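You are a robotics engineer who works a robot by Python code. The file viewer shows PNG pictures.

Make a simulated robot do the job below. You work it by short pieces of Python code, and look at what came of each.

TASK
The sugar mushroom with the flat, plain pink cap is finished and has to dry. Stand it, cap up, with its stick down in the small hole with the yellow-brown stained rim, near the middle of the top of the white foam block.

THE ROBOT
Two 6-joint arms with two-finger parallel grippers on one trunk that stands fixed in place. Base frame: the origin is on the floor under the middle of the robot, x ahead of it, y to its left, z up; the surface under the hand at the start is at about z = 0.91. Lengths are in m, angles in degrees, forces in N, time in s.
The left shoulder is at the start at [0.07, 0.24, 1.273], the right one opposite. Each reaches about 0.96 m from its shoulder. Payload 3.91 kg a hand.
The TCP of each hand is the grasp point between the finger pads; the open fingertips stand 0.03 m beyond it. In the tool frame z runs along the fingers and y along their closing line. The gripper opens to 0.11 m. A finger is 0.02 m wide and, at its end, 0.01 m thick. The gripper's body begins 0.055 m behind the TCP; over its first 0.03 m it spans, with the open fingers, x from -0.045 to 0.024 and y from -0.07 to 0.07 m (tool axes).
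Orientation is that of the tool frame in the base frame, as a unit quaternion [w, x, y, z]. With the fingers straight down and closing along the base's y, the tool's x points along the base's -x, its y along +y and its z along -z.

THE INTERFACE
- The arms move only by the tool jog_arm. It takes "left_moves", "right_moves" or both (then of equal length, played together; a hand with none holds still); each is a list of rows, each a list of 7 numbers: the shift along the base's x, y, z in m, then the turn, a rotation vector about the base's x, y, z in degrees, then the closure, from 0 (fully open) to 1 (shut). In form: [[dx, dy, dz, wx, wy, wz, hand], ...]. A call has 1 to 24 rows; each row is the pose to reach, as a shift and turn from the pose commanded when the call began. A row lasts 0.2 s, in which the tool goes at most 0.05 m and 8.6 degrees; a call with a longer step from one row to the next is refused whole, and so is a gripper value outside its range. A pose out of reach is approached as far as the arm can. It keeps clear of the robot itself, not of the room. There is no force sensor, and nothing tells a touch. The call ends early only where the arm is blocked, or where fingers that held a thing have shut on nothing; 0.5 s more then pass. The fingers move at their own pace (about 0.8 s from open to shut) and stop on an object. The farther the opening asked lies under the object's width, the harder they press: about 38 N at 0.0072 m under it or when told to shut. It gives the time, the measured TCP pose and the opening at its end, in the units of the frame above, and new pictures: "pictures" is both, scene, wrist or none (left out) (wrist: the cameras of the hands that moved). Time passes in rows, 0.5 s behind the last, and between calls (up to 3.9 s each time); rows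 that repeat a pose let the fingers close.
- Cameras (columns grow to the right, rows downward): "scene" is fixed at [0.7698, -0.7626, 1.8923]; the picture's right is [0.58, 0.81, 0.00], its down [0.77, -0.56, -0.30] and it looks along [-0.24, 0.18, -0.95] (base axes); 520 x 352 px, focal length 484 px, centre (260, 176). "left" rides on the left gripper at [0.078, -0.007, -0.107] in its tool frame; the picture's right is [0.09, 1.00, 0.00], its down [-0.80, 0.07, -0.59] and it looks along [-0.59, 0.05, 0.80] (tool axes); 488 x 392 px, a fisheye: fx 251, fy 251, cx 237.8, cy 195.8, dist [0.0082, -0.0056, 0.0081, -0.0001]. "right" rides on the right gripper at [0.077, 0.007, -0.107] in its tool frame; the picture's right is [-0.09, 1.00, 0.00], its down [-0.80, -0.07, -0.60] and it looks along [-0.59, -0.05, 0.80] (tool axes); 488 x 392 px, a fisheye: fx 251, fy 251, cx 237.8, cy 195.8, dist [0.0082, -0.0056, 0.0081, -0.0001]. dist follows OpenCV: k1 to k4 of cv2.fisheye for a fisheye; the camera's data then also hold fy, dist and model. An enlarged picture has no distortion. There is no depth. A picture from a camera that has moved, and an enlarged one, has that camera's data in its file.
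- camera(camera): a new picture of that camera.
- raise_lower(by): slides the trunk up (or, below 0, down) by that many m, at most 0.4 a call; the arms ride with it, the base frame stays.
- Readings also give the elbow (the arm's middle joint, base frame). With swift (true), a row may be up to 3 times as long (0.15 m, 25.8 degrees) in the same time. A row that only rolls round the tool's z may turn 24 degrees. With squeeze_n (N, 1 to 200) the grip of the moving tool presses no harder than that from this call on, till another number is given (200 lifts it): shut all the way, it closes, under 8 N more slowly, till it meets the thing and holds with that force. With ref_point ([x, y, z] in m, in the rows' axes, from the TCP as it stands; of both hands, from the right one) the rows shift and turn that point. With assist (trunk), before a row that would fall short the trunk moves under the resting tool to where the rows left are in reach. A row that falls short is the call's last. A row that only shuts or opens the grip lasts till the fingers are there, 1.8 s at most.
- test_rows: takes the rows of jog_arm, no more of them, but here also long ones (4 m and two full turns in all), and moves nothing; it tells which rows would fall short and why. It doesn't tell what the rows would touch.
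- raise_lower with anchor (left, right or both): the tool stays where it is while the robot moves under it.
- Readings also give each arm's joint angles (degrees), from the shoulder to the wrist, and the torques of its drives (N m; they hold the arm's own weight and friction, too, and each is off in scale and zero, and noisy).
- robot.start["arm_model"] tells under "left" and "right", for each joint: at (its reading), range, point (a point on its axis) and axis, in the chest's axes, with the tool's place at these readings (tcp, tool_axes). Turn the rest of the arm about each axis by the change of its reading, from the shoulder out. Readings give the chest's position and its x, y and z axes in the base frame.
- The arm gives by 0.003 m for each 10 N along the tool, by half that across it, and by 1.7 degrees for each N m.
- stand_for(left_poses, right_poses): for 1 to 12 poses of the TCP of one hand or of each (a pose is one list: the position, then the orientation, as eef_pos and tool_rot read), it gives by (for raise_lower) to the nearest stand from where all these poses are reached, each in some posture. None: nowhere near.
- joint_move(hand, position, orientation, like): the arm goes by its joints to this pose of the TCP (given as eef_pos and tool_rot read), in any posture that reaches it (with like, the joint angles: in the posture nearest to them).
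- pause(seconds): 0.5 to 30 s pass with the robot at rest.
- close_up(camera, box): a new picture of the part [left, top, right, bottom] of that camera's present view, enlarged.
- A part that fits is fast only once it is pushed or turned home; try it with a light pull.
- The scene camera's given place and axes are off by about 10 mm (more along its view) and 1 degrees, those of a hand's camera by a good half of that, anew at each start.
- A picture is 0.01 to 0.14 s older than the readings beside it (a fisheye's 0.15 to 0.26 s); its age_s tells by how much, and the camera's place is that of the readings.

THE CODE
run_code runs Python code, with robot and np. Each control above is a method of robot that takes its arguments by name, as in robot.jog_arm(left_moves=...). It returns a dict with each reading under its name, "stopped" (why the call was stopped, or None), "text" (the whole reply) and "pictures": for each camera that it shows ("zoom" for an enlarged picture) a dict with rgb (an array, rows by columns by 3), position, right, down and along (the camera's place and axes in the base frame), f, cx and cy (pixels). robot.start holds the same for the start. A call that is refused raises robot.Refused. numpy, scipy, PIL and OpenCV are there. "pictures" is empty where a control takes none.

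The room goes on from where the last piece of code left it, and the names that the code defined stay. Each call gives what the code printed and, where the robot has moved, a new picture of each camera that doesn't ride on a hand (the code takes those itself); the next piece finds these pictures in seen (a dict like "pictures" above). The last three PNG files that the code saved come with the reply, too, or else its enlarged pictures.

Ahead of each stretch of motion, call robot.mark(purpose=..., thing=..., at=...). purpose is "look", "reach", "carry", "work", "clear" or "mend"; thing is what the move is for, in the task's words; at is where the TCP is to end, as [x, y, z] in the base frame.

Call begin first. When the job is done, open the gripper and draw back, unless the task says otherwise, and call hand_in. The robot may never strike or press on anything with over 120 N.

Request:
begin()

```text
The code runs in /workdir/runs/start0.
time_s: 0.0
left_eef_pos: [0.7258, 0.2396, 0.9599]
left_tool_rot: [0.0, 0.0, 1.0, 0.001]
left_finger_gap: 0.11
left_joint angles: [48.1, 0.1, 0.0, 67.6, 0.1, -115.5, 0.0]
left_joint torques: [27.09, -2.81, -0.62, 6.88, -0.03, -0.17, -0.58]
left_elbow: [0.3885, 0.2426, 1.0129]
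right_eef_pos: [0.4274, -0.5368, 1.2301]
right_tool_rot: [-0.001, 0.0, 1.0, 0.001]
right_finger_gap: 0.1099
right_joint angles: [6.2, 110.5, 0.0, 108.4, 111.3, -89.5, 17.2]
right_joint torques: [9.66, 19.23, -0.05, -5.52, -0.02, 0.26, -0.03]
right_elbow: [0.0719, -0.6222, 1.4176]
trunk travel left (down, up): [-0.768, 0.172]
chest position: [0.0035, -0.0023, 1.2718]
chest axes: [[1.0, 0.0002, -0.0029], [-0.0002, 1.0, 0.0015], [0.0029, -0.0015, 1.0]]
at 0 s; pictures: scene
```

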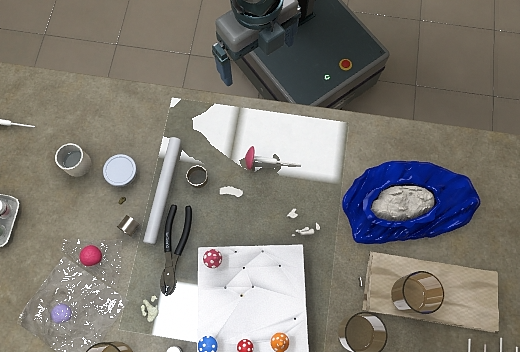

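```python
print(robot.start.keys())
print(robot.start['arm_model'])
p=robot.start['pictures']['scene']
print({k:v for k,v in p.items() if k!='rgb'})
from PIL import Image
def save(p,name,s=1):
    im=Image.fromarray(p['rgb'])
    if s!=1: im=im.resize((int(im.width*s),int(im.height*s)),Image.LANCZOS)
    im.save(name)
save(p,'scene.png',2.5)
z1=robot.close_up(camera='scene',box=[230,128,318,188])['pictures']['zoom']
save(z1,'z1.png',2)
z2=robot.close_up(camera='scene',box=[175,235,335,352])['pictures']['zoom']
save(z2,'z2.png',2)
print({k:v for k,v in z1.items() if k!='rgb'},z1['rgb'].shape)
```

```text
dict_keys(['stopped', 'text', 'time_s', 'left_eef_pos', 'left_tool_rot', 'left_finger_gap', 'left_joint angles', 'left_joint torques', 'left_elbow', 'right_eef_pos', 'right_tool_rot', 'right_finger_gap', 'right_joint angles', 'right_joint torques', 'right_elbow', 'trunk travel left (down, up)', 'chest position', 'chest axes', 'pictures', 'arm_model'])
{'left': {'at': [48.05, 0.06, 0.0, 67.6, 0.08, -115.49, 0.0], 'range': [[-66.0, 170.0], [-23.0, 147.0], [0.0, 0.0], [2.0, 144.0], [-164.0, 164.0], [-115.0, 115.0], [-172.0, 172.0]], 'point': [[0.0663, 0.1677, 0.0006], [0.0663, 0.2419, 0.0005], [0.158, 0.2419, -0.0814], [0.3854, 0.242, -0.2577], [0.4978, 0.2421, -0.2255], [0.7181, 0.2423, -0.1189], [0.7184, 0.2422, -0.1739]], 'axis': [[0.0, -1.0, 0.0015], [0.6663, 0.0011, 0.7457], [0.0, 0.0, 0.0], [0.0008, -1.0, 0.0007], [-0.9001, -0.0011, -0.4356], [0.0002, -1.0, 0.002], [-0.0058, 0.002, 1.0]], 'slides': [False, False, False, False, False, False, False], 'tcp': [0.7192, 0.242, -0.3089], 'tool_axes': [[-1.0, -0.0002, -0.0058], [-0.0002, 1.0, -0.002], [0.0058, -0.002, -1.0]]}, 'right': {'at': [6.24, 110.45, 0.0, 108.39, 111.28, -89.53, 17.18], 'range': [[-66.0, 170.0], [-23.0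, 147.0], [0.0, 0.0], [2.0, 144.0], [-164.0, 164.0], [-115.0, 115.0], [-172.0, 172.0]], 'point': [[0.0663, -0.1639, 0.0011], [0.0663, -0.2381, 0.0012], [0.0615, -0.3533, 0.0441], [0.0702, -0.6221, 0.1464], [0.1857, -0.6058, 0.1533], [0.4196, -0.5334, 0.1523], [0.4199, -0.5335, 0.0973]], 'axis': [[0.0, -1.0, 0.0015], [-0.9937, -0.0002, -0.1117], [0.0, 0.0, 0.0], [-0.1046, 0.3508, 0.9306], [0.9553, 0.2957, -0.0041], [0.2957, -0.9553, 0.0034], [0.0049, -0.002, -1.0]], 'slides': [False, False, False, False, False, False, False], 'tcp': [0.4205, -0.5338, -0.0377], 'tool_axes': [[-1.0, -0.0003, -0.0049], [-0.0003, 1.0, -0.002], [0.0049, -0.002, -1.0]]}}
{'position': array([ 0.7698, -0.7626,  1.8923]), 'right': array([0.5847, 0.8113, 0.    ]), 'down': array([ 0.7738, -0.5577, -0.3005]), 'along': array([-0.2438,  0.1757, -0.9538]), 'f': 483.6, 'cx': 260.0, 'cy': 176.0, 'age_s': 0.123}
{'position': array([ 0.7698, -0.7626,  1.8923]), 'right': array([0.5847, 0.8113, 0.    ]), 'down': array([ 0.7738, -0.5577, -0.3005]), 'along': array([-0.2438,  0.1757, -0.9538]), 'f': 2836.9, 'cx': 177.9, 'cy': 281.6, 'age_s': 0.123} (352, 520, 3)
at 0 s; pictures: scene.png, z1.png, z2.png
```

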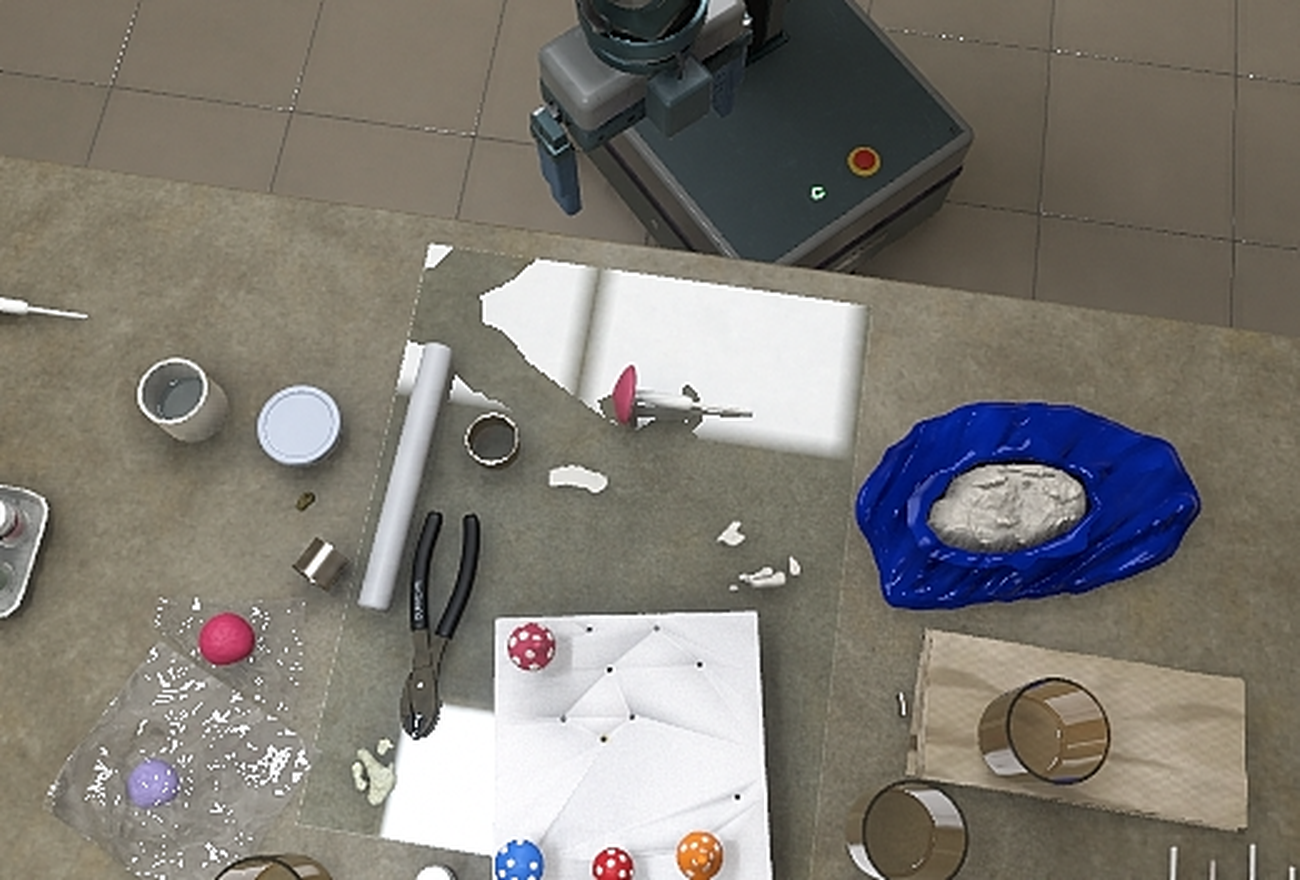

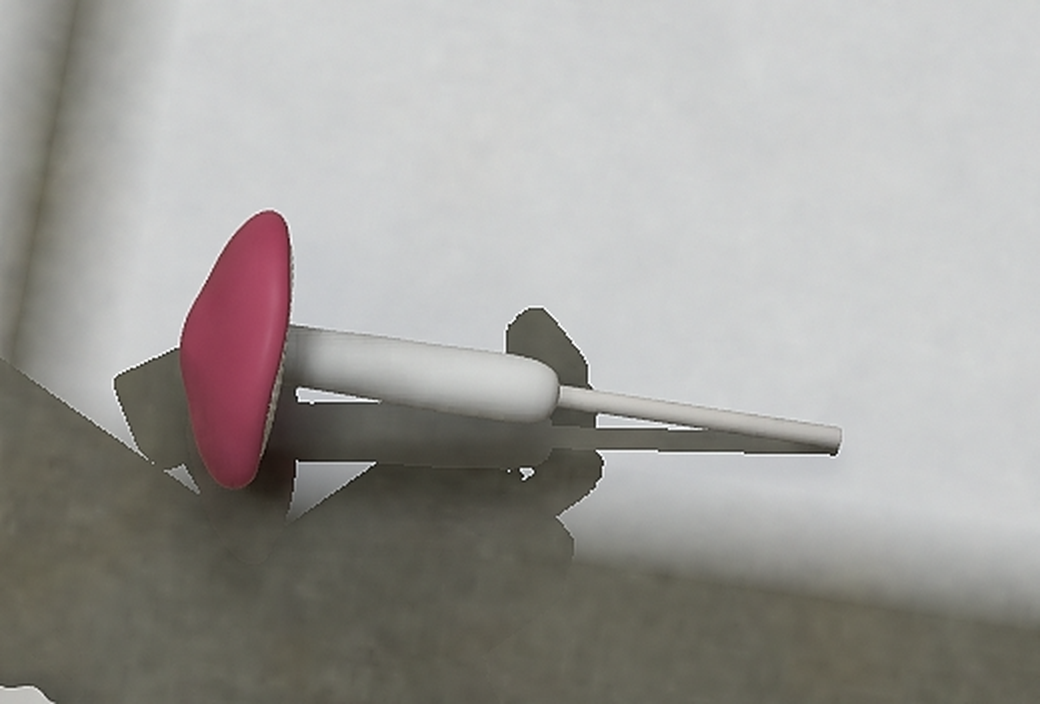

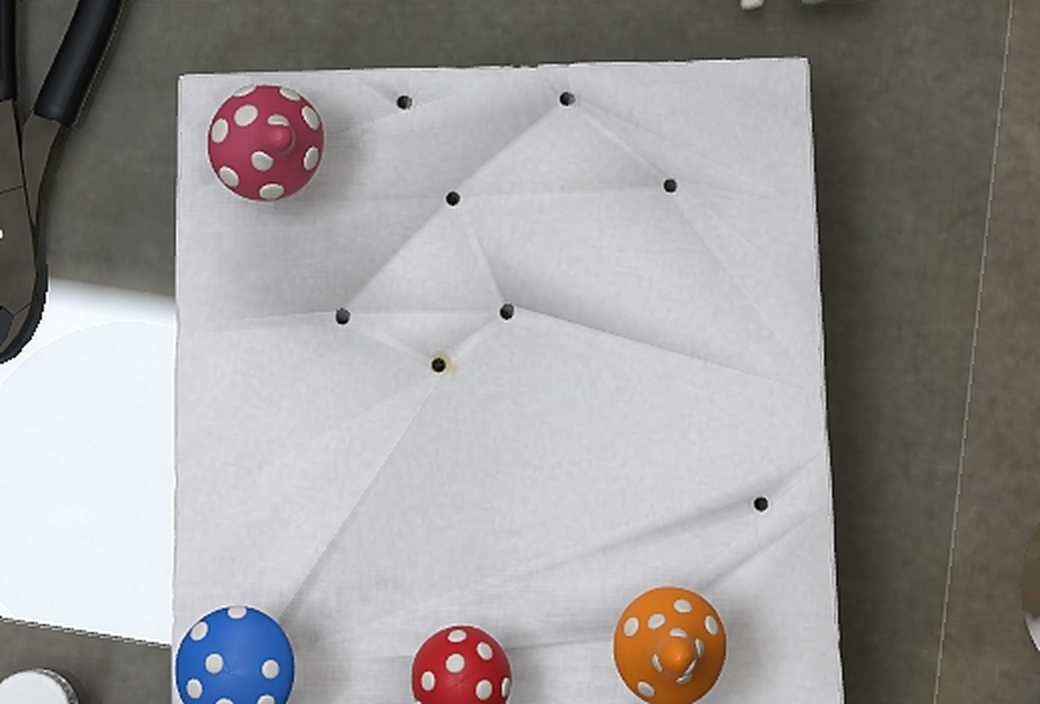

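```python
r=robot.camera(camera='right'); pr=r['pictures']['right']
print(r['text'])
l=robot.camera(camera='left'); pl=l['pictures']['left']
print({k:v for k,v in pr.items() if k!='rgb'})
save(pr,'r.png',2); save(pl,'l.png',2)
z3=robot.close_up(camera='scene',box=[200,265,288,325])['pictures']['zoom']
save(z3,'z3.png',2)
import cv2
def ray(p,u,v):
    if p.get('dist') is not None:
        K=np.array([[p['f'],0,p['cx']],[0,p.get('fy',p['f']),p['cy']],[0,0,1.]])
        x,y=cv2.fisheye.undistortPoints(np.array([[[u,v]]],float),K,np.array(p['dist'],float))[0,0]
    else:
        x=(u-p['cx'])/p['f']; y=(v-p['cy'])/p['f']
    d=x*np.array(p['right'])+y*np.array(p['down'])+np.array(p['along'])
    return np.array(p['position']),d/np.linalg.norm(d)
def onz(p,u,v,z):
    o,d=ray(p,u,v); return o+d*(z-o[2])/d[2]
print('tip',onz(z1,420,220,0.915),'capc',onz(z1,125,175,0.935),'stemend',onz(z1,279,197,0.925))
print('hole',onz(z2,219,183,0.96))
```

```text
taken
{'position': array([ 0.3507, -0.5306,  1.3354]), 'right': array([8.810e-02, 9.961e-01, 7.000e-04]), 'down': array([ 0.8013, -0.0713,  0.594 ]), 'along': array([ 0.5917, -0.0517, -0.8045]), 'f': 251.0, 'cx': 237.8, 'cy': 195.8, 'fy': 251.0, 'dist': array([ 0.0082, -0.0056,  0.0081, -0.0001]), 'model': 'fisheye', 'age_s': 0.241}
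tip [ 0.55241739 -0.49740677  0.915     ] capc [ 0.48156693 -0.57822326  0.935     ] stemend [ 0.51791255 -0.53609642  0.925     ]
hole [ 0.70219924 -0.75691321  0.96      ]
at 0 s; pictures: r.png, l.png, z3.png
```

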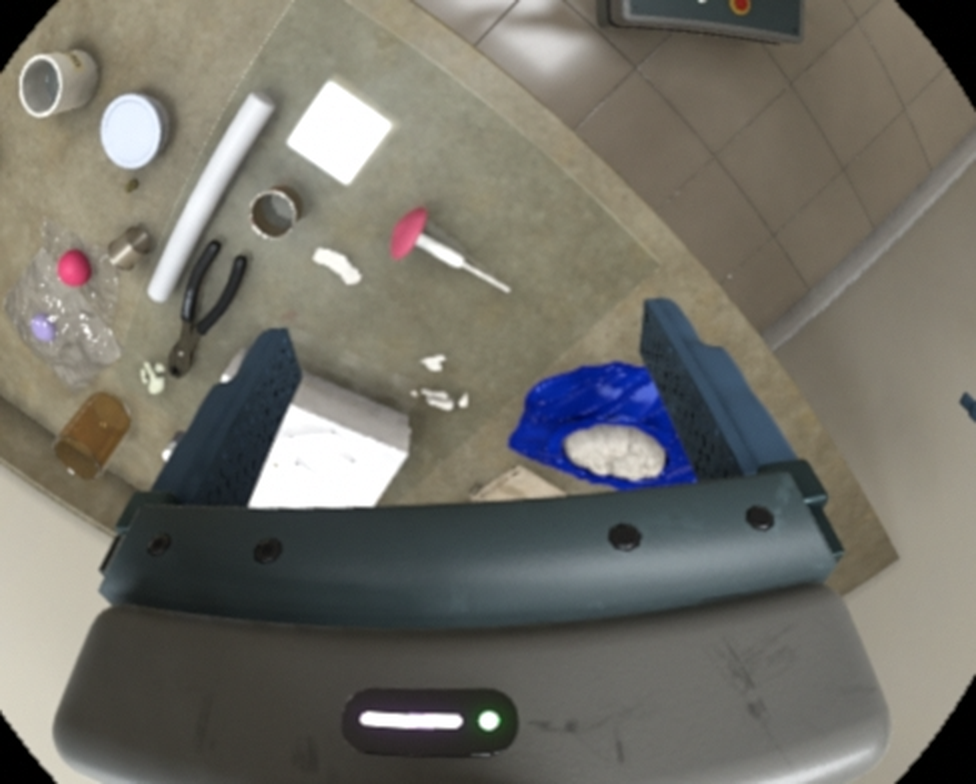

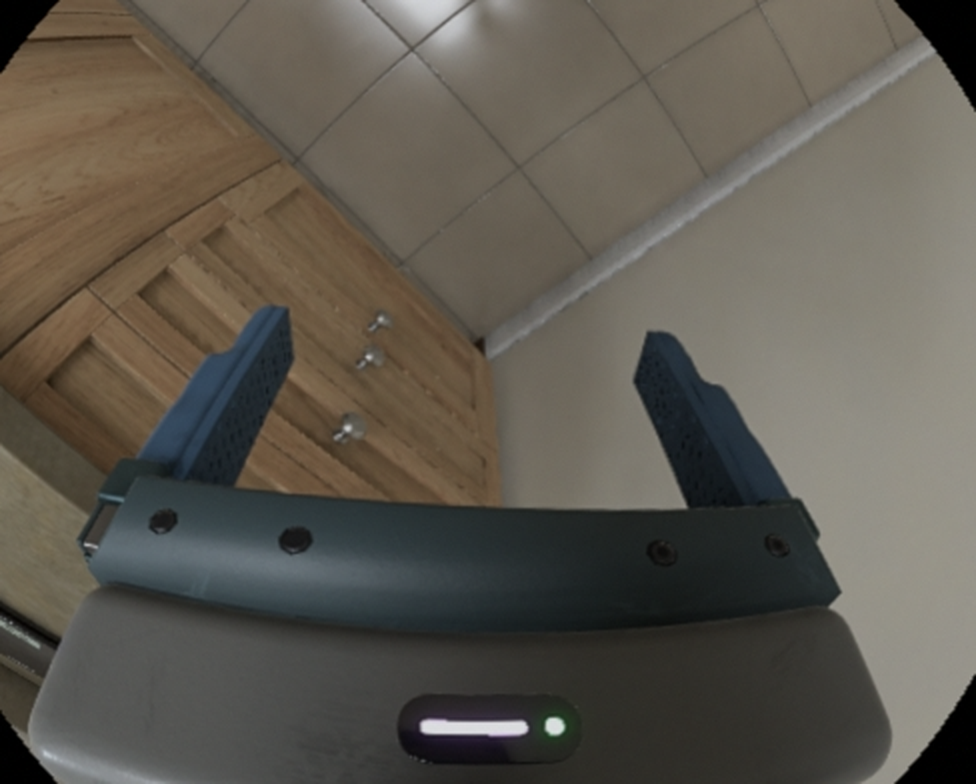

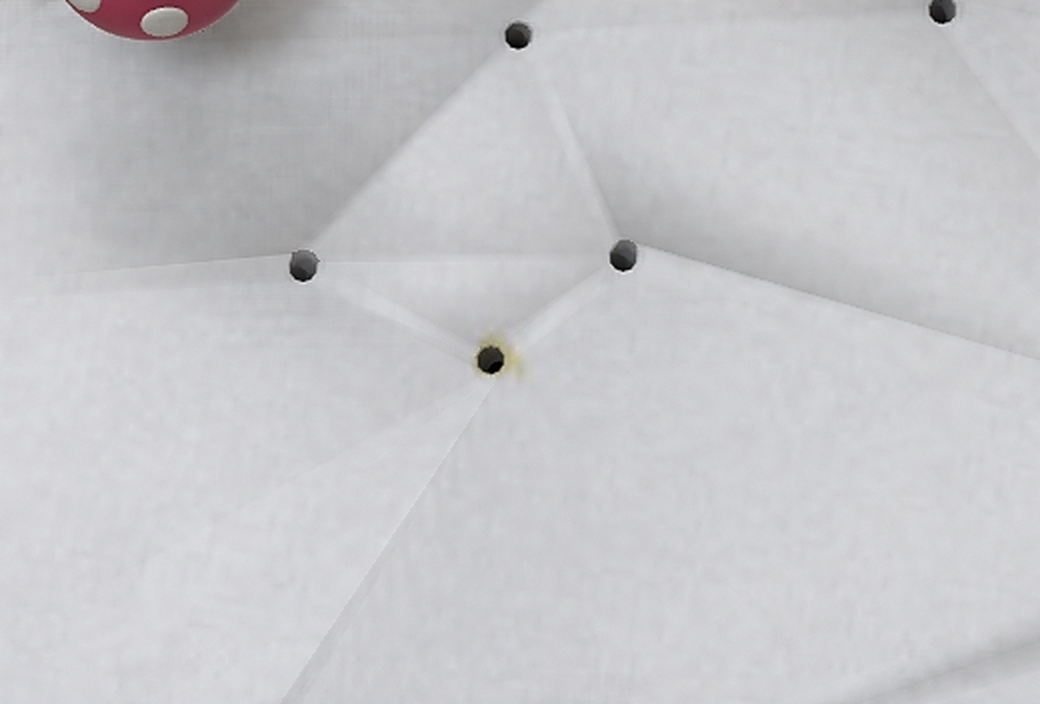

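```python
def cu(cam,box):
    r=robot.close_up(camera=cam,box=[int(b) for b in box]); return r['pictures']['zoom']
a1=cu('right',[182,90,264,156]); save(a1,'a1.png',2)
a2=cu('right',[118,180,210,256]); save(a2,'a2.png',2)
a3=cu('right',[60,30,210,200]); save(a3,'a3.png',2)
for a in (a1,a2,a3): print({k:v for k,v in a.items() if k!='rgb'},a['rgb'].shape)
```

```text
{'position': array([ 0.3507, -0.5306,  1.3354]), 'right': array([8.810e-02, 9.961e-01, 7.000e-04]), 'down': array([ 0.8013, -0.0713,  0.594 ]), 'along': array([ 0.5917, -0.0517, -0.8045]), 'f': 1388.0, 'cx': 333.2, 'cy': 671.3, 'age_s': 0.241} (488, 488, 3)
{'position': array([ 0.3507, -0.5306,  1.3354]), 'right': array([8.810e-02, 9.961e-01, 7.000e-04]), 'down': array([ 0.8013, -0.0713,  0.594 ]), 'along': array([ 0.5917, -0.0517, -0.8045]), 'f': 1173.0, 'cx': 618.4, 'cy': 128.3, 'age_s': 0.241} (488, 488, 3)
{'position': array([ 0.3507, -0.5306,  1.3354]), 'right': array([8.810e-02, 9.961e-01, 7.000e-04]), 'down': array([ 0.8013, -0.0713,  0.594 ]), 'along': array([ 0.5917, -0.0517, -0.8045]), 'f': 491.0, 'cx': 527.6, 'cy': 477.9, 'age_s': 0.241} (488, 488, 3)
at 0 s; pictures: a1.png, a2.png, a3.png
```

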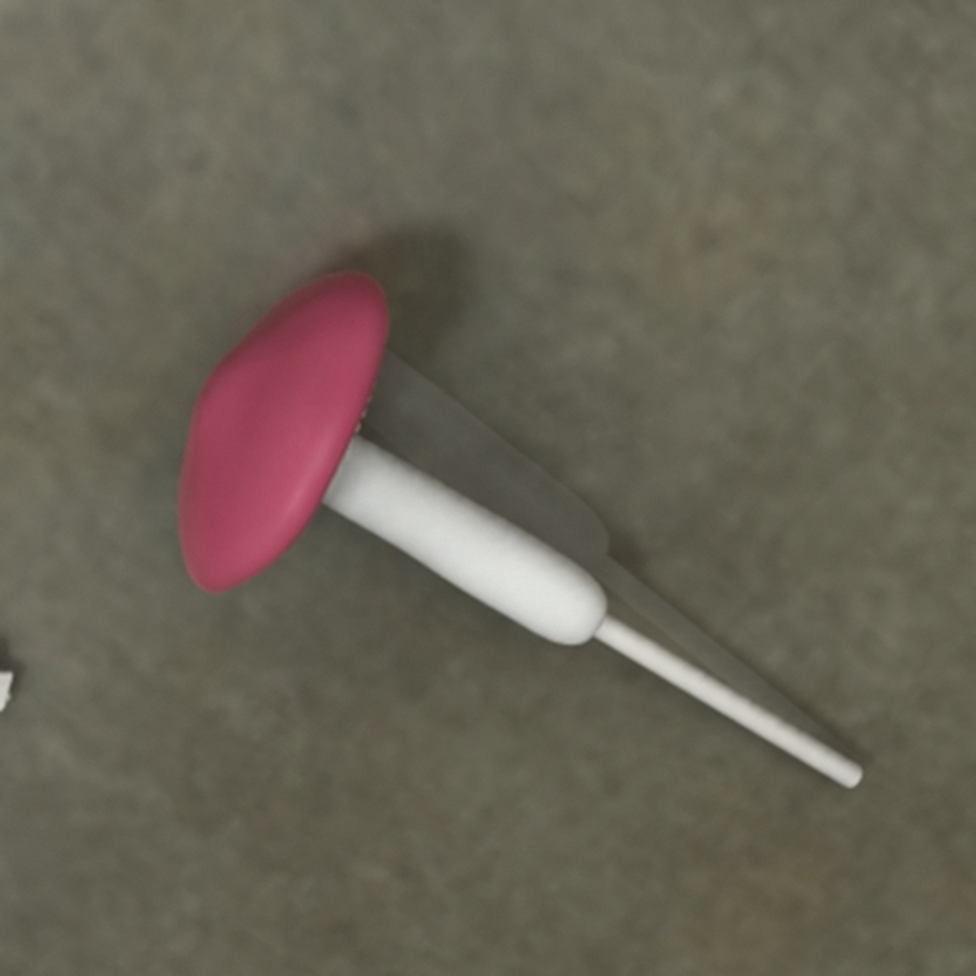

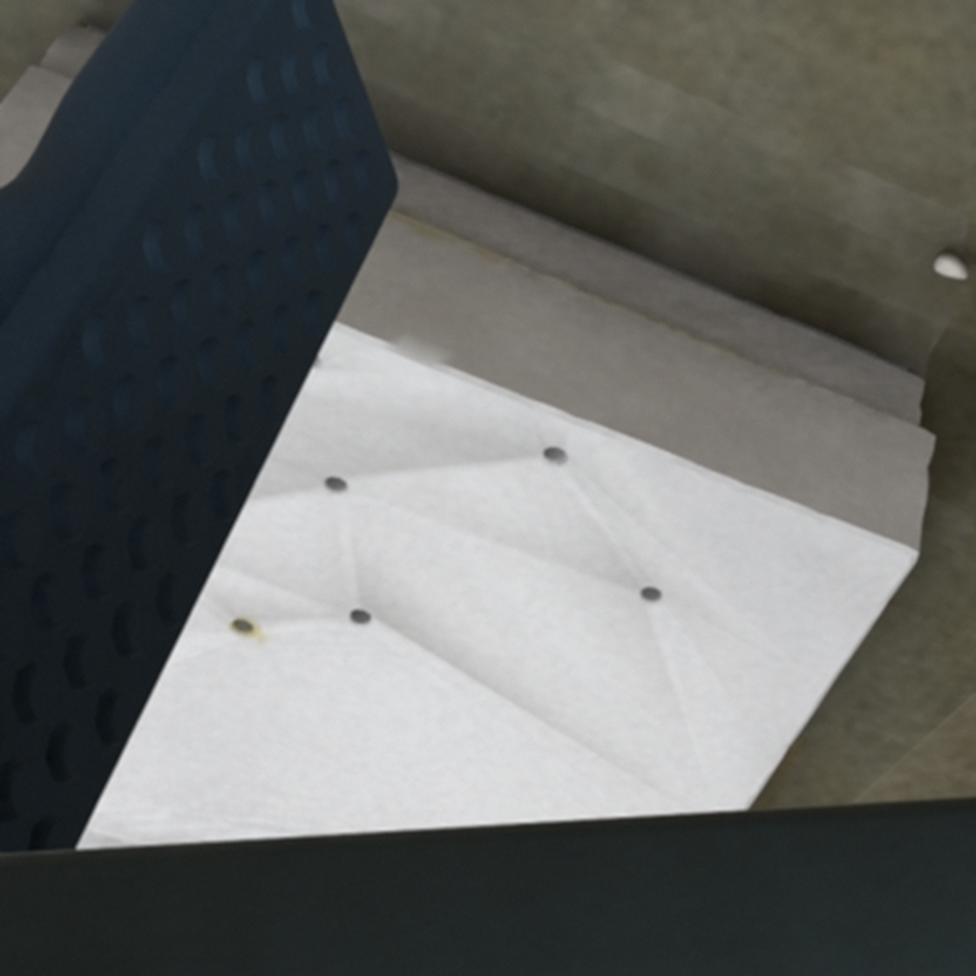

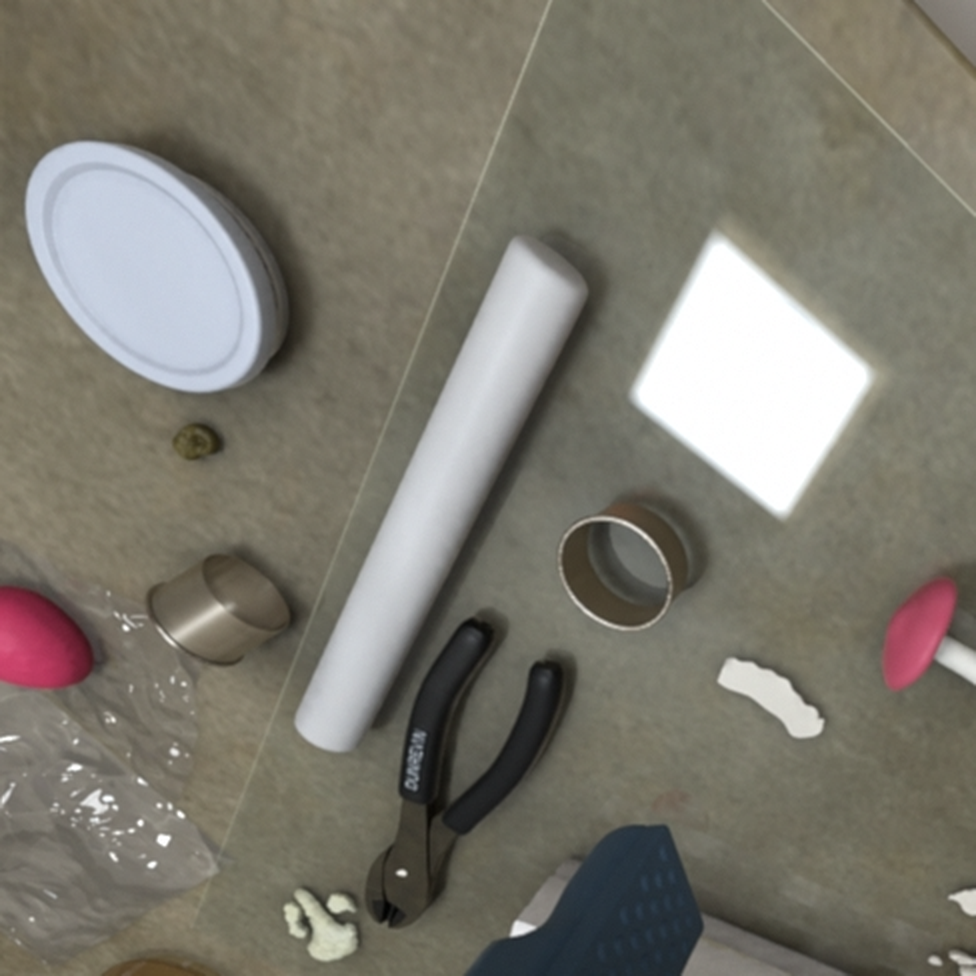

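```python
np.set_printoptions(precision=4,suppress=True,linewidth=160)
def tri(obs):
    A=np.zeros((3,3));b=np.zeros(3);rs=[]
    for p,u,v in obs:
        o,d=ray(p,u,v);M=np.eye(3)-np.outer(d,d);A+=M;b+=M@o;rs.append((o,M))
    X=np.linalg.solve(A,b)
    return X,[round(float(np.linalg.norm(M@(X-o))),4) for o,M in rs]
h=lambda p,u,v:(p,u/2,v/2)
print('hole',tri([h(z2,438.5,365),h(a2,242,626)]))
print('h2',tri([h(z2,506.5,311.5),h(a2,360,617)]))
print('h3',tri([h(z2,453,198.5),h(a2,336,484)]))
print('h4',tri([h(z2,567,99),h(a2,555,455)]))
print('h5',tri([h(z2,670,185.5),h(a2,651,594)]))
print('corner',tri([h(z2,808,59),h(a2,917,552)]))
print('tip',tri([h(z1,838,441),h(a1,855,778)]))
print('stem end',tri([h(z1,558,397),h(a1,598,625)]))
print('cap c',tri([h(z1,252,350),h(a1,283,431)]))
from scipy.spatial.transform import Rotation as Rot
from scipy.optimize import least_squares
am=robot.start['arm_model']['right']
Cp=np.array(robot.start['chest position']);Ca=np.array(robot.start['chest axes']).T
def fk(q,full=False):
    R=np.eye(3);t=np.zeros(3);pts=[]
    for i in range(7):
        ax=np.array(am['axis'][i]);pt=np.array(am['point'][i])
        pts.append(Cp+Ca@(R@pt+t))
        if np.linalg.norm(ax)<.5: continue
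        Ri=Rot.from_rotvec(ax/np.linalg.norm(ax)*np.radians(q[i]-am['at'][i])).as_matrix()
        t=t+R@(pt-Ri@pt);R=R@Ri
    P=Cp+Ca@(R@np.array(am['tcp'])+t);T=Ca@R@np.array(am['tool_axes']).T
    return (P,T,pts) if full else (P,T)
q0=np.array(robot.start['right_joint angles'])
print(fk(q0))
idx=[0,1,3,4,5,6]
lo=np.array([am['range'][i][0] for i in idx]);hi=np.array([am['range'][i][1] for i in idx])
def ik(P,T,qs,bound=True):
    def f(x):
        q=np.zeros(7);q[idx]=x;p,R=fk(q)
        return np.r_[(p-P)*1000,Rot.from_matrix(R@T.T).as_rotvec()*300]
    s=least_squares(f,np.clip(np.array(qs)[idx],lo+.01,hi-.01),bounds=(lo,hi)) if bound else least_squares(f,np.array(qs)[idx])
    q=np.zeros(7);q[idx]=s.x
    return q,np.linalg.norm(s.fun)
```

```text
hole (array([ 0.6976, -0.7653,  0.9785]), [0.0103, 0.0103])
h2 (array([ 0.6971, -0.7393,  0.9786]), [0.0103, 0.0103])
h3 (array([ 0.6593, -0.7326,  0.9787]), [0.0101, 0.0101])
h4 (array([ 0.6556, -0.6861,  0.9788]), [0.0101, 0.0101])
h5 (array([ 0.6963, -0.6761,  0.978 ]), [0.0103, 0.0103])
corner (array([ 0.6905, -0.6179,  0.9767]), [0.0106, 0.0106])
tip (array([ 0.5505, -0.508 ,  0.9184]), [0.0095, 0.0095])
stem end (array([ 0.5164, -0.5466,  0.9309]), [0.0094, 0.0094])
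cap c (array([ 0.4796, -0.5876,  0.9432]), [0.0093, 0.0093])
(array([ 0.424 , -0.5359,  1.2321]), array([[-1.    , -0.0002,  0.0016],
       [-0.0002,  1.    , -0.0009],
       [-0.0016, -0.0009, -1.    ]]))
at 0 s; pictures: none, as the robot has not moved
```

```python
unit=lambda v:np.array(v,float)/np.linalg.norm(v)
tip=np.array([0.5505,-0.508,0.9125]);capc=np.array([0.4796,-0.5876,0.936])
sd=unit(tip-capc);print(sd,np.degrees(np.arcsin(sd[2])))
G=tip-sd*0.066
dh=unit([sd[0],sd[1],0]);Z=np.array([0,0,1.])
hole=np.array([0.6976,-0.7653,0.975])
def graspR(alpha,case):
    z=-Z*np.cos(np.radians(alpha))+dh*np.sin(np.radians(alpha))
    x=unit(dh-z*(dh@z))*(1 if case==1 else -1)
    return np.c_[x,np.cross(z,x),z]
def insR(theta,az,case):
    f=np.array([np.cos(np.radians(az)),np.sin(np.radians(az)),0])
    z=-Z*np.cos(np.radians(theta))+f*np.sin(np.radians(theta))
    x=unit(-Z-z*(-Z@z))*(1 if case==1 else -1)
    return np.c_[x,np.cross(z,x),z]
rng=np.random.default_rng(0)
def allik(P,T,n=14):
    out=[]
    for k in range(n):
        qs=np.zeros(7);qs[idx]=rng.uniform(lo,hi)
        q,e=ik(P,T,qs if k else q0)
        if e<1 and not any(np.abs(q-o).max()<2 for o in out): out.append(q)
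    return out
for alpha in (0,15):
  for case in (2,1):
    T=graspR(alpha,case);P=G-T[:,2]*0.02
    print('alpha',alpha,'case',case,'grasp',[q.round() for q in allik(P,T)])
    th=np.degrees(np.arccos(T[:,2]@sd))
    for az in (-130,-110,-90,-70,-50,-30):
        T2=insR(th,az,case);P2=hole+Z*0.07-T2[:,2]*0.02
        print('   az',az,'th',round(th),[q.round().tolist() for q in allik(P2,T2,10)])
```

```text
[ 0.6495  0.7292 -0.2153] -12.432337104441078
alpha 0 case 2 grasp [array([  17.,   51.,    0.,   94.,   52., -109.,  -45.]), array([-51., 129.,   0.,  94., 125., -37., -43.]), array([  17.,   51.,    0.,   94., -128.,  109.,  135.]), array([-51., 129.,   0.,  94., -55.,  37., 137.])]
   az -130 th 78 []
   az -110 th 78 []
   az -90 th 78 [[50.0, 28.0, 0.0, 45.0, -57.0, -73.0, -103.0], [50.0, 28.0, 0.0, 45.0, 123.0, 73.0, 77.0]]
   az -70 th 78 [[37.0, 35.0, 0.0, 64.0, -38.0, -61.0, -115.0], [37.0, 35.0, 0.0, 64.0, 142.0, 61.0, 65.0]]
   az -50 th 78 [[27.0, 43.0, 0.0, 73.0, 163.0, 46.0, 56.0], [27.0, 43.0, 0.0, 73.0, -17.0, -46.0, -124.0]]
   az -30 th 78 [[-64.0, 128.0, 0.0, 73.0, -21.0, -40.0, -8.0], [20.0, 52.0, 0.0, 73.0, 12.0, -27.0, -143.0]]
alpha 0 case 1 grasp [array([-51., 129.,   0.,  94., 125., -37., 137.]), array([  17.,   51.,    0.,   94., -128.,  109.,  -45.]), array([  17.,   51.,    0.,   94.,   52., -109.,  135.]), array([-51., 129.,   0.,  94., -55.,  37., -43.])]
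   az -130 th 78 []
   az -110 th 78 []
   az -90 th 78 [[50.0, 28.0, 0.0, 45.0, -57.0, -73.0, 77.0], [50.0, 28.0, 0.0, 45.0, 123.0, 73.0, -103.0]]
   az -70 th 78 [[37.0, 35.0, 0.0, 64.0, -38.0, -61.0, 65.0], [37.0, 35.0, 0.0, 64.0, 142.0, 61.0, -115.0]]
   az -50 th 78 [[27.0, 43.0, 0.0, 73.0, -17.0, -46.0, 56.0], [27.0, 43.0, 0.0, 73.0, 163.0, 46.0, -124.0]]
   az -30 th 78 [[20.0, 52.0, 0.0, 73.0, 12.0, -27.0, 37.0], [-64.0, 128.0, 0.0, 73.0, -21.0, -40.0, 172.0]]
alpha 15 case 2 grasp [array([  7.,  62.,   0.,  94.,  73., -88., -44.]), array([   7.,   62.,    0.,   94., -107.,   88.,  136.]), array([-46., 118.,   0.,  94., 134., -32., -59.])]
   az -130 th 63 []
   az -110 th 63 []
   az -90 th 63 [[54.0, 30.0, 0.0, 46.0, -40.0, -78.0, -112.0], [54.0, 30.0, 0.0, 46.0, 140.0, 78.0, 68.0]]
   az -70 th 63 [[42.0, 36.0, 0.0, 63.0, 158.0, 70.0, 54.0], [42.0, 36.0, 0.0, 64.0, -22.0, -70.0, -126.0]]
   az -50 th 63 [[-62.0, 135.0, 0.0, 72.0, 33.0, -31.0, -43.0], [33.0, 45.0, 0.0, 72.0, 0.0, -58.0, -139.0]]
   az -30 th 63 [[-58.0, 127.0, 0.0, 72.0, -11.0, -19.0, -20.0], [27.0, 53.0, 0.0, 72.0, -152.0, 45.0, 21.0], [27.0, 53.0, 0.0, 72.0, 28.0, -45.0, -159.0]]
alpha 15 case 1 grasp [array([-46., 118.,   0.,  94., 134., -32., 121.]), array([-46., 118.,   0.,  94., -46.,  32., -59.]), array([   7.,   62.,    0.,   94., -107.,   88.,  -44.]), array([  7.,  62.,   0.,  94.,  73., -88., 136.])]
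   az -130 th 63 []
   az -110 th 63 []
   az -90 th 63 [[54.0, 30.0, 0.0, 46.0, -40.0, -78.0, 68.0], [54.0, 30.0, 0.0, 46.0, 140.0, 78.0, -112.0]]
   az -70 th 63 [[42.0, 36.0, 0.0, 63.0, -22.0, -70.0, 54.0], [42.0, 36.0, 0.0, 63.0, 158.0, 70.0, -126.0]]
   az -50 th 63 [[33.0, 45.0, 0.0, 72.0, 0.0, -58.0, 41.0], [-62.0, 135.0, 0.0, 72.0, -147.0, 31.0, -43.0]]
   az -30 th 63 [[27.0, 53.0, 0.0, 72.0, 28.0, -45.0, 21.0], [-58.0, 127.0, 0.0, 72.0, -11.0, -19.0, 160.0]]
at 0 s; pictures: none, as the robot has not moved
```

```python
import time
t0=time.time()
def tiles(cam,xs,ys,w,hh):
    return [cu(cam,[x,y,x+w,y+hh]) for y in ys for x in xs]
S=tiles('scene',[100,200,300,390],[85,150,210,264],130,88)
print(time.time()-t0)
def pose(r):
    q=r['right_tool_rot'];return np.array(r['right_eef_pos']),Rot.from_quat([q[1],q[2],q[3],q[0]]).as_matrix()
V={}
V[0]=dict(pose=pose(robot.start),full=pr,tiles=tiles('right',[60,150,240],[60,150],110,110)+[a1,a2])
print(time.time()-t0)
P0,R0=V[0]['pose']
print(R0.T@(pr['position']-P0),R0.T@np.c_[pr['right'],pr['down'],pr['along']])
print(robot.start['right_eef_pos'],robot.start['right_tool_rot'])
f1=cu('right',[40,140,170,270]);f2=cu('right',[300,130,430,260]);save(f1,'f1.png',2);save(f2,'f2.png',2)
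zf=cu('scene',[190,0,330,95]);save(zf,'zf.png',2)
for z in (1.02,1.05): print('dotted',onz(z2,133,71.5,z)-onz(z2,219,182.5,0.978))
```

```text
5.691046714782715
9.864423990249634
[ 0.0769  0.0064 -0.1051] [[-0.0881 -0.8001 -0.5933]
 [ 0.9961 -0.0701 -0.0533]
 [ 0.0011 -0.5957  0.8032]]
[0.4274, -0.5368, 1.2301] [-0.001, 0.0, 1.0, 0.001]
dotted [-0.0796 -0.0048  0.042 ]
dotted [-0.0746 -0.0049  0.072 ]
at 0 s; pictures: f1.png, f2.png, zf.png
```

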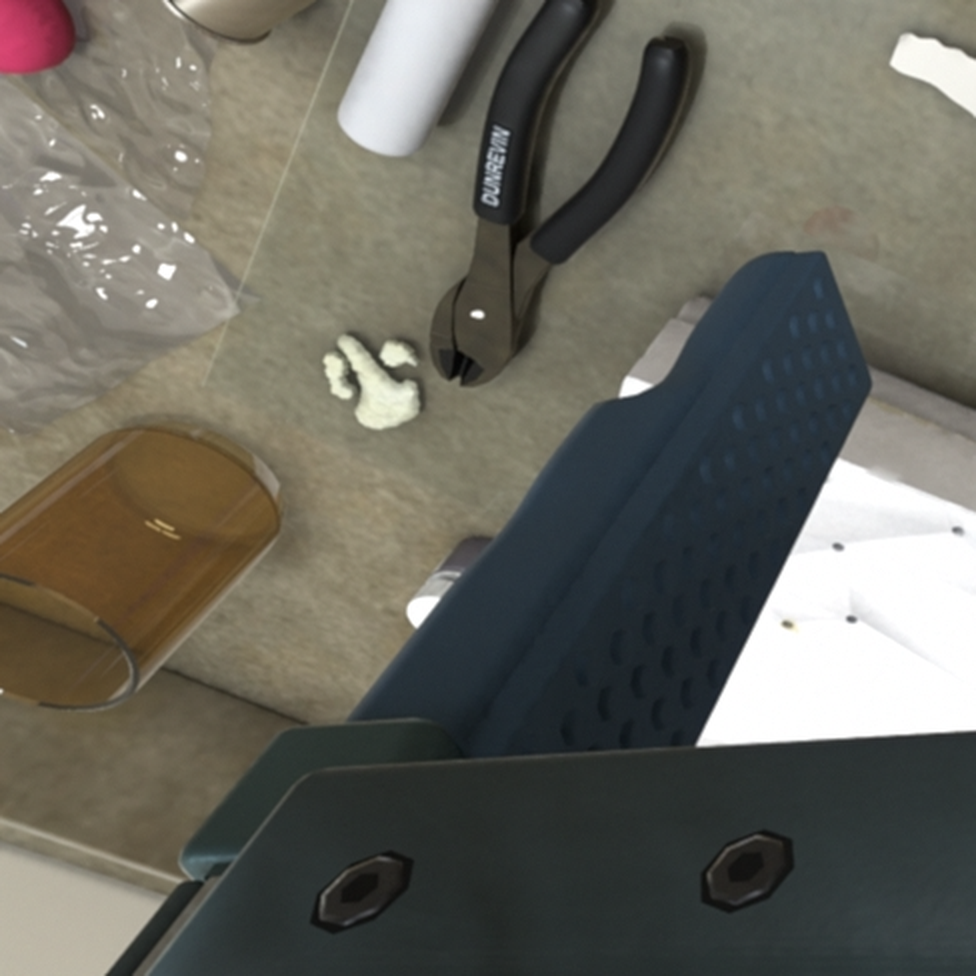

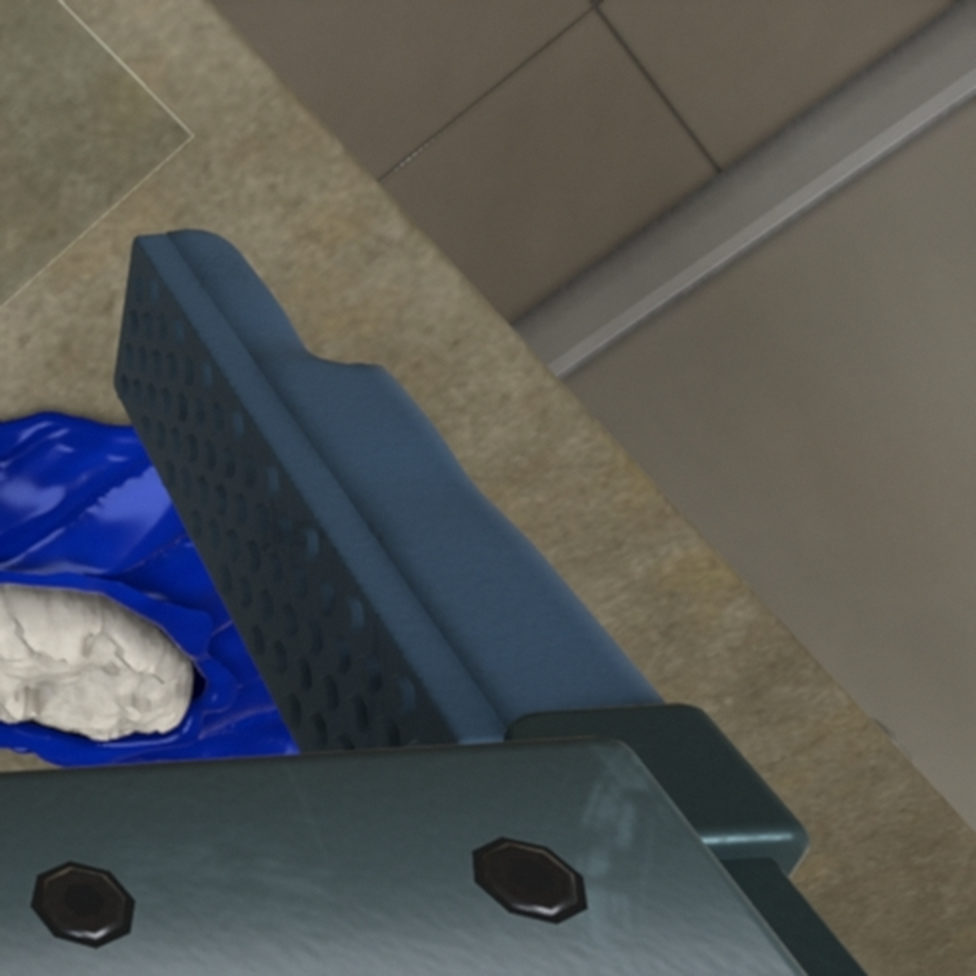

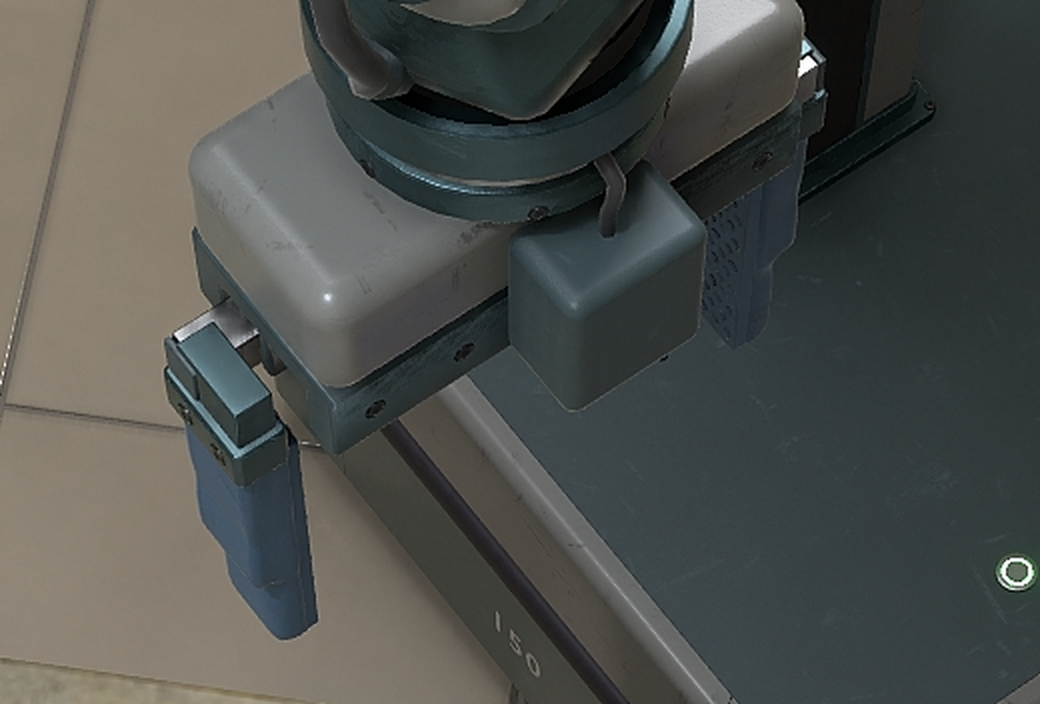

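```python
Rc_nom=R0.T@np.c_[pr['right'],pr['down'],pr['along']]
tc_nom=np.array([0.077,0.007,-0.107])
def camdir(p,u,v):
    o,d=ray(p,u,v);return np.c_[p['right'],p['down'],p['along']].T@d
for p,u,v in (h(f1,824,252),h(f1,872,380),h(f2,136,237),h(f2,114,384)):
    d=Rc_nom@camdir(p,u,v);print(tc_nom+d*(0.03-tc_nom[2])/d[2])
print(robot.camera(camera='right').keys())
Rg=graspR(18,2)
Ppre=G-Rg[:,2]*(0.02+0.09)
print(Ppre)
def smooth(n): 
    t=np.arange(1,n+1)/n;return t*t*(3-2*t)
def rows_to(Pa,Ra,Pb,Rb,n,g0,g1):
    rv=np.degrees(Rot.from_matrix(Rb@Ra.T).as_rotvec())
    return [list(map(float,np.r_[(Pb-Pa)*s,rv*s,g0+(g1-g0)*s])) for s in smooth(n)]
rows=rows_to(P0,R0,Ppre,Rg,12,0,0.5)
print(robot.test_rows(right_moves=rows)['text'])
q=q0
for r_ in rows:
    q,e=ik(P0+np.array(r_[:3]),Rot.from_rotvec(np.radians(r_[3:6])).as_matrix()@R0,q);print(q.round(),round(e,2),fk(q,True)[2][3])
```

```text
[ 0.0068 -0.0609  0.03  ]
[-0.0122 -0.0608  0.03  ]
[0.0067 0.0539 0.03  ]
[-0.0126  0.0536  0.03  ]
dict_keys(['stopped', 'text', 'taken', 'pictures'])
[ 0.485  -0.5815  1.0313]
right hand would fall short: row 5, 6, 7, 8, 9, 10, 11, 12 (row 5: the arm can't take that pose from this posture; short by 0.015 m and 4.0 degrees; another posture of the arm reaches the last pose; with assist the robot looks for a place from which the rows are in reach)
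[  5. 111.   0. 108. 111. -88.  16.] 0.0 [ 0.0776 -0.6239  1.4187]
[  5. 108.   0. 108. 109. -88.  13.] 0.0 [ 0.0782 -0.6298  1.4023]
[  6. 104.   0. 108. 106. -89.  10.] 0.0 [ 0.0793 -0.6379  1.3747]
[  8.  98.   0. 108. 101. -91.   5.] 0.0 [ 0.0818 -0.6466  1.3307]
[ 11.  90.   0. 107.  95. -94.  -1.] 2.78 [ 0.0896 -0.6504  1.2763]
[  7.  90.   0. 105.  95. -89.  -9.] 6.75 [ 0.0898 -0.6504  1.2749]
[  3.  90.   0. 103.  96. -84. -17.] 8.57 [ 0.0899 -0.6504  1.2735]
[ -1.  90.   0. 101.  97. -79. -25.] 8.13 [ 0.09   -0.6504  1.2722]
[ -4.  90.   0. 100.  98. -74. -32.] 5.89 [ 0.0899 -0.6504  1.271 ]
[ -7.  90.   0.  98. 100. -71. -39.] 2.8 [ 0.0898 -0.6504  1.2701]
[ -9.  90.   0.  97. 101. -68. -43.] 0.1 [ 0.0897 -0.6504  1.2695]
[ -5.  86.   0.  97.  98. -72. -44.] 0.0 [ 0.0873 -0.6493  1.2403]
at 0 s; pictures: scene
```

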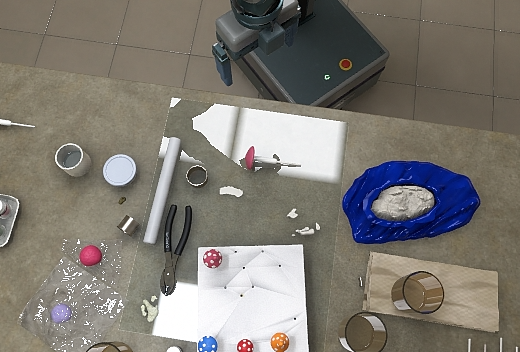

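```python
Pg=G-Rg[:,2]*0.02
Ppre=Pg+Z*0.085
qg,e=ik(Pg,Rg,[7,62,0,94,73,-88,-44]);print(qg,e)
qp,e=ik(Ppre,Rg,qg);print(qp,e,Ppre)
for s in np.linspace(0,1,6):
    P,T,pts=fk(q0+(qp-q0)*s,True);print(P,T[:,2],pts[3])
th=np.degrees(np.arccos(Rg[:,2]@sd));print(th)
for az in (-60,-70,-80):
  Ri=insR(th,az,2)
  for hh in (0.11,0.07,0.015):
    q,e=ik(hole+Z*hh-Ri[:,2]*0.02,Ri,[42,36,0,64,-22,-70,-126]);print(az,hh,q.round(),round(e,2),fk(q,True)[2][3],fk(q,True)[2][5])
print('glasses',onz(p if False else robot.start['pictures']['scene'],423,292,1.02),onz(robot.start['pictures']['scene'],366,333,1.02),'bag',onz(robot.start['pictures']['scene'],405,200,0.95))
```

```text
[  4.9167  63.7803   0.      93.8212  76.7899 -83.7789 -44.7972] 4.28748713073175e-13
[  9.2107  71.275    0.      97.2271  84.3112 -87.7929 -40.3472] 7.992677057388024e-13 [ 0.5035 -0.5607  1.0307]
[ 0.424  -0.5359  1.2321] [ 0.0016 -0.0009 -1.    ] [ 0.0743 -0.6245  1.4174]
[ 0.4408 -0.5518  1.1986] [ 0.0563  0.05   -0.9972] [ 0.0792 -0.6405  1.364 ]
[ 0.4572 -0.5631  1.1612] [ 0.1045  0.0988 -0.9896] [ 0.0854 -0.649   1.3091]
[ 0.4731 -0.5689  1.1203] [ 0.1457  0.1451 -0.9786] [ 0.0928 -0.6499  1.2538]
[ 0.4886 -0.5684  1.0766] [ 0.1795  0.189  -0.9655] [ 0.1013 -0.6431  1.1989]
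[ 0.5035 -0.5607  1.0307] [ 0.2055  0.2308 -0.9511] [ 0.1108 -0.6287  1.1457]
59.567662895558925
-60 0.11 [  41.   42.    0.   69.   -7.  -70. -137.] 0.0 [ 0.2873 -0.5124  1.055 ] [ 0.607  -0.6085  1.1913]
-60 0.07 [  38.   41.    0.   68.   -8.  -67. -134.] 0.0 [ 0.2789 -0.5075  1.0412] [ 0.607  -0.6085  1.1513]
-60 0.015 [  35.   39.    0.   64.  -11.  -61. -130.] 0.0 [ 0.2713 -0.4982  1.0245] [ 0.607  -0.6085  1.0963]
-70 0.11 [  46.   38.    0.   65.  -18.  -75. -131.] 0.0 [ 0.3167 -0.4902  1.0598] [ 0.6356 -0.5951  1.1913]
-70 0.07 [  43.   37.    0.   63.  -19.  -72. -128.] 0.0 [ 0.3085 -0.4859  1.046 ] [ 0.6356 -0.5951  1.1513]
-70 0.015 [  40.   35.    0.   59.  -21.  -67. -123.] 0.0 [ 0.3012 -0.4777  1.0301] [ 0.6356 -0.5951  1.0963]
-80 0.11 [  51.   34.    0.   58.  -28.  -79. -124.] 0.0 [ 0.3462 -0.4697  1.0734] [ 0.6661 -0.587   1.1913]
-80 0.07 [  48.   33.    0.   56.  -28.  -76. -121.] 0.0 [ 0.339  -0.466   1.0598] [ 0.6661 -0.587   1.1513]
-80 0.015 [  46.   32.    0.   51.  -30.  -71. -116.] 0.0 [ 0.333  -0.4588  1.0453] [ 0.6661 -0.587   1.0963]
glasses [ 0.8879 -0.4944  1.02  ] [ 0.8823 -0.6195  1.02  ] bag [ 0.7405 -0.382   0.95  ]
at 0 s; pictures: none, as the robot has not moved
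```

```python
def quat(R):
    q=Rot.from_matrix(R).as_quat();return [float(q[3]),float(q[0]),float(q[1]),float(q[2])]
L=lambda v:[float(x) for x in v]
THING='sugar mushroom with the flat, plain pink cap'
robot.mark(purpose='reach',thing=THING,at=L(Pg.round(4)))
r=robot.joint_move(hand='right',position=L(Ppre),orientation=quat(Rg),like=L(qp))
print(r['text'])
Pc,Rcmd=Ppre.copy(),Rg.copy()
p1=robot.camera(camera='right')['pictures']['right'];save(p1,'r.png',2)
V[1]=dict(pose=pose(r),full=p1,cmd=(Pc.copy(),Rcmd.copy()))
P1,R1=V[1]['pose']
print(P1-Pc,np.degrees(Rot.from_matrix(R1@Rcmd.T).as_rotvec()))
print(R1.T@(p1['position']-P1),R1.T@np.c_[p1['right'],p1['down'],p1['along']])
```

```text
time_s: 3.1
left_eef_pos: [0.7259, 0.2392, 0.9598]
left_tool_rot: [-0.001, 0.0, 1.0, 0.001]
left_finger_gap: 0.11
left_joint angles: [48.1, 0.0, 0.0, 67.5, 0.0, -115.5, 0.0]
left_joint torques: [26.95, -3.24, -0.19, 6.85, -0.1, -0.21, -0.52]
left_elbow: [0.3861, 0.241, 1.0166]
right_eef_pos: [0.503, -0.5605, 1.0308]
right_tool_rot: [0.141, -0.403, 0.902, 0.066]
right_finger_gap: 0.1099
right_joint angles: [8.0, 72.8, 0.0, 97.9, 85.7, -86.5, -39.9]
right_joint torques: [11.25, 20.74, 0.02, 0.14, 0.22, 0.59, 0.02]
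right_elbow: [0.1088, -0.631, 1.1575]
trunk travel left (down, up): [-0.768, 0.172]
chest position: [0.0035, -0.0023, 1.2716]
chest axes: [[1.0, 0.0, -0.0029], [0.0, 1.0, 0.0015], [0.0029, -0.0015, 1.0]]
[-0.0005  0.0002  0.0001] [ 0.1379  0.2929 -0.1105]
[ 0.0786  0.0058 -0.106 ] [[-0.088  -0.7998 -0.5937]
 [ 0.9961 -0.0699 -0.0534]
 [ 0.0011 -0.5962  0.8029]]
at 3 s; pictures: scene, r.png
```

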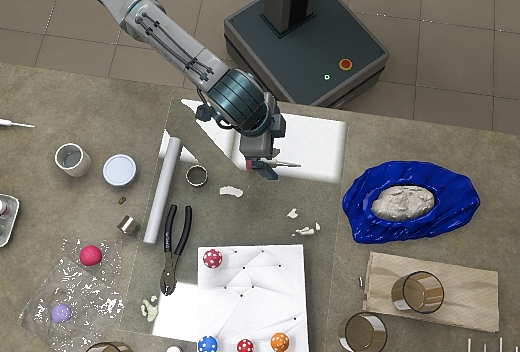

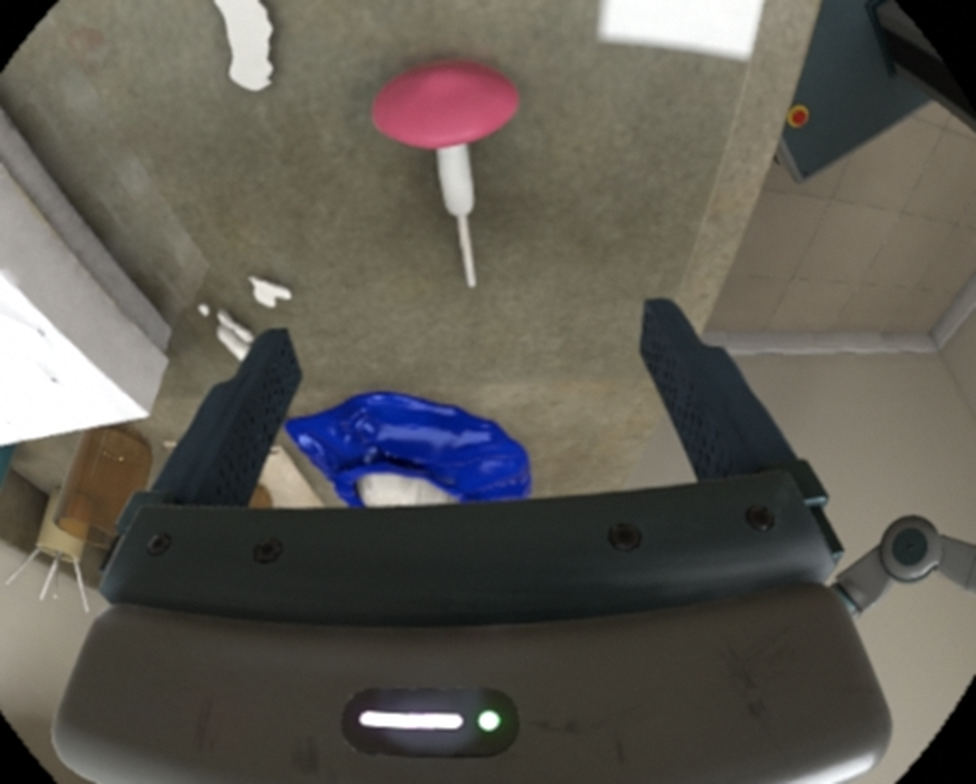

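```python
V[1]['tiles']=tiles('right',[60,160,260],[0,90],130,130)
b1=cu('right',[160,20,290,150]);save(b1,'b1.png',2)
b2=cu('right',[0,110,120,230]);save(b2,'b2.png',2)
V[1]['tiles']+=[b1,b2]
for t in V[1]['tiles'][:3]+[p1]: print(t['position'],t['along'],t['f'])
for t in V[0]['tiles'][:3]+[pr]: print(t['position'],t['along'],t['f'])
zs1=cu('scene',[215,110,325,185]);save(zs1,'zs1.png',2)
```

```text
[ 0.4274 -0.637   1.1075] [ 0.5786  0.5717 -0.5817] 492.0
[ 0.4274 -0.637   1.1075] [ 0.5786  0.5717 -0.5817] 644.4
[ 0.4274 -0.637   1.1075] [ 0.5786  0.5717 -0.5817] 539.7
[ 0.4274 -0.637   1.1075] [ 0.5786  0.5717 -0.5817] 251.0
[ 0.3507 -0.5306  1.3354] [ 0.5917 -0.0517 -0.8045] 703.3
[ 0.3507 -0.5306  1.3354] [ 0.5917 -0.0517 -0.8045] 929.9
[ 0.3507 -0.5306  1.3354] [ 0.5917 -0.0517 -0.8045] 894.8
[ 0.3507 -0.5306  1.3354] [ 0.5917 -0.0517 -0.8045] 251.0
at 3 s; pictures: b1.png, b2.png, zs1.png
```

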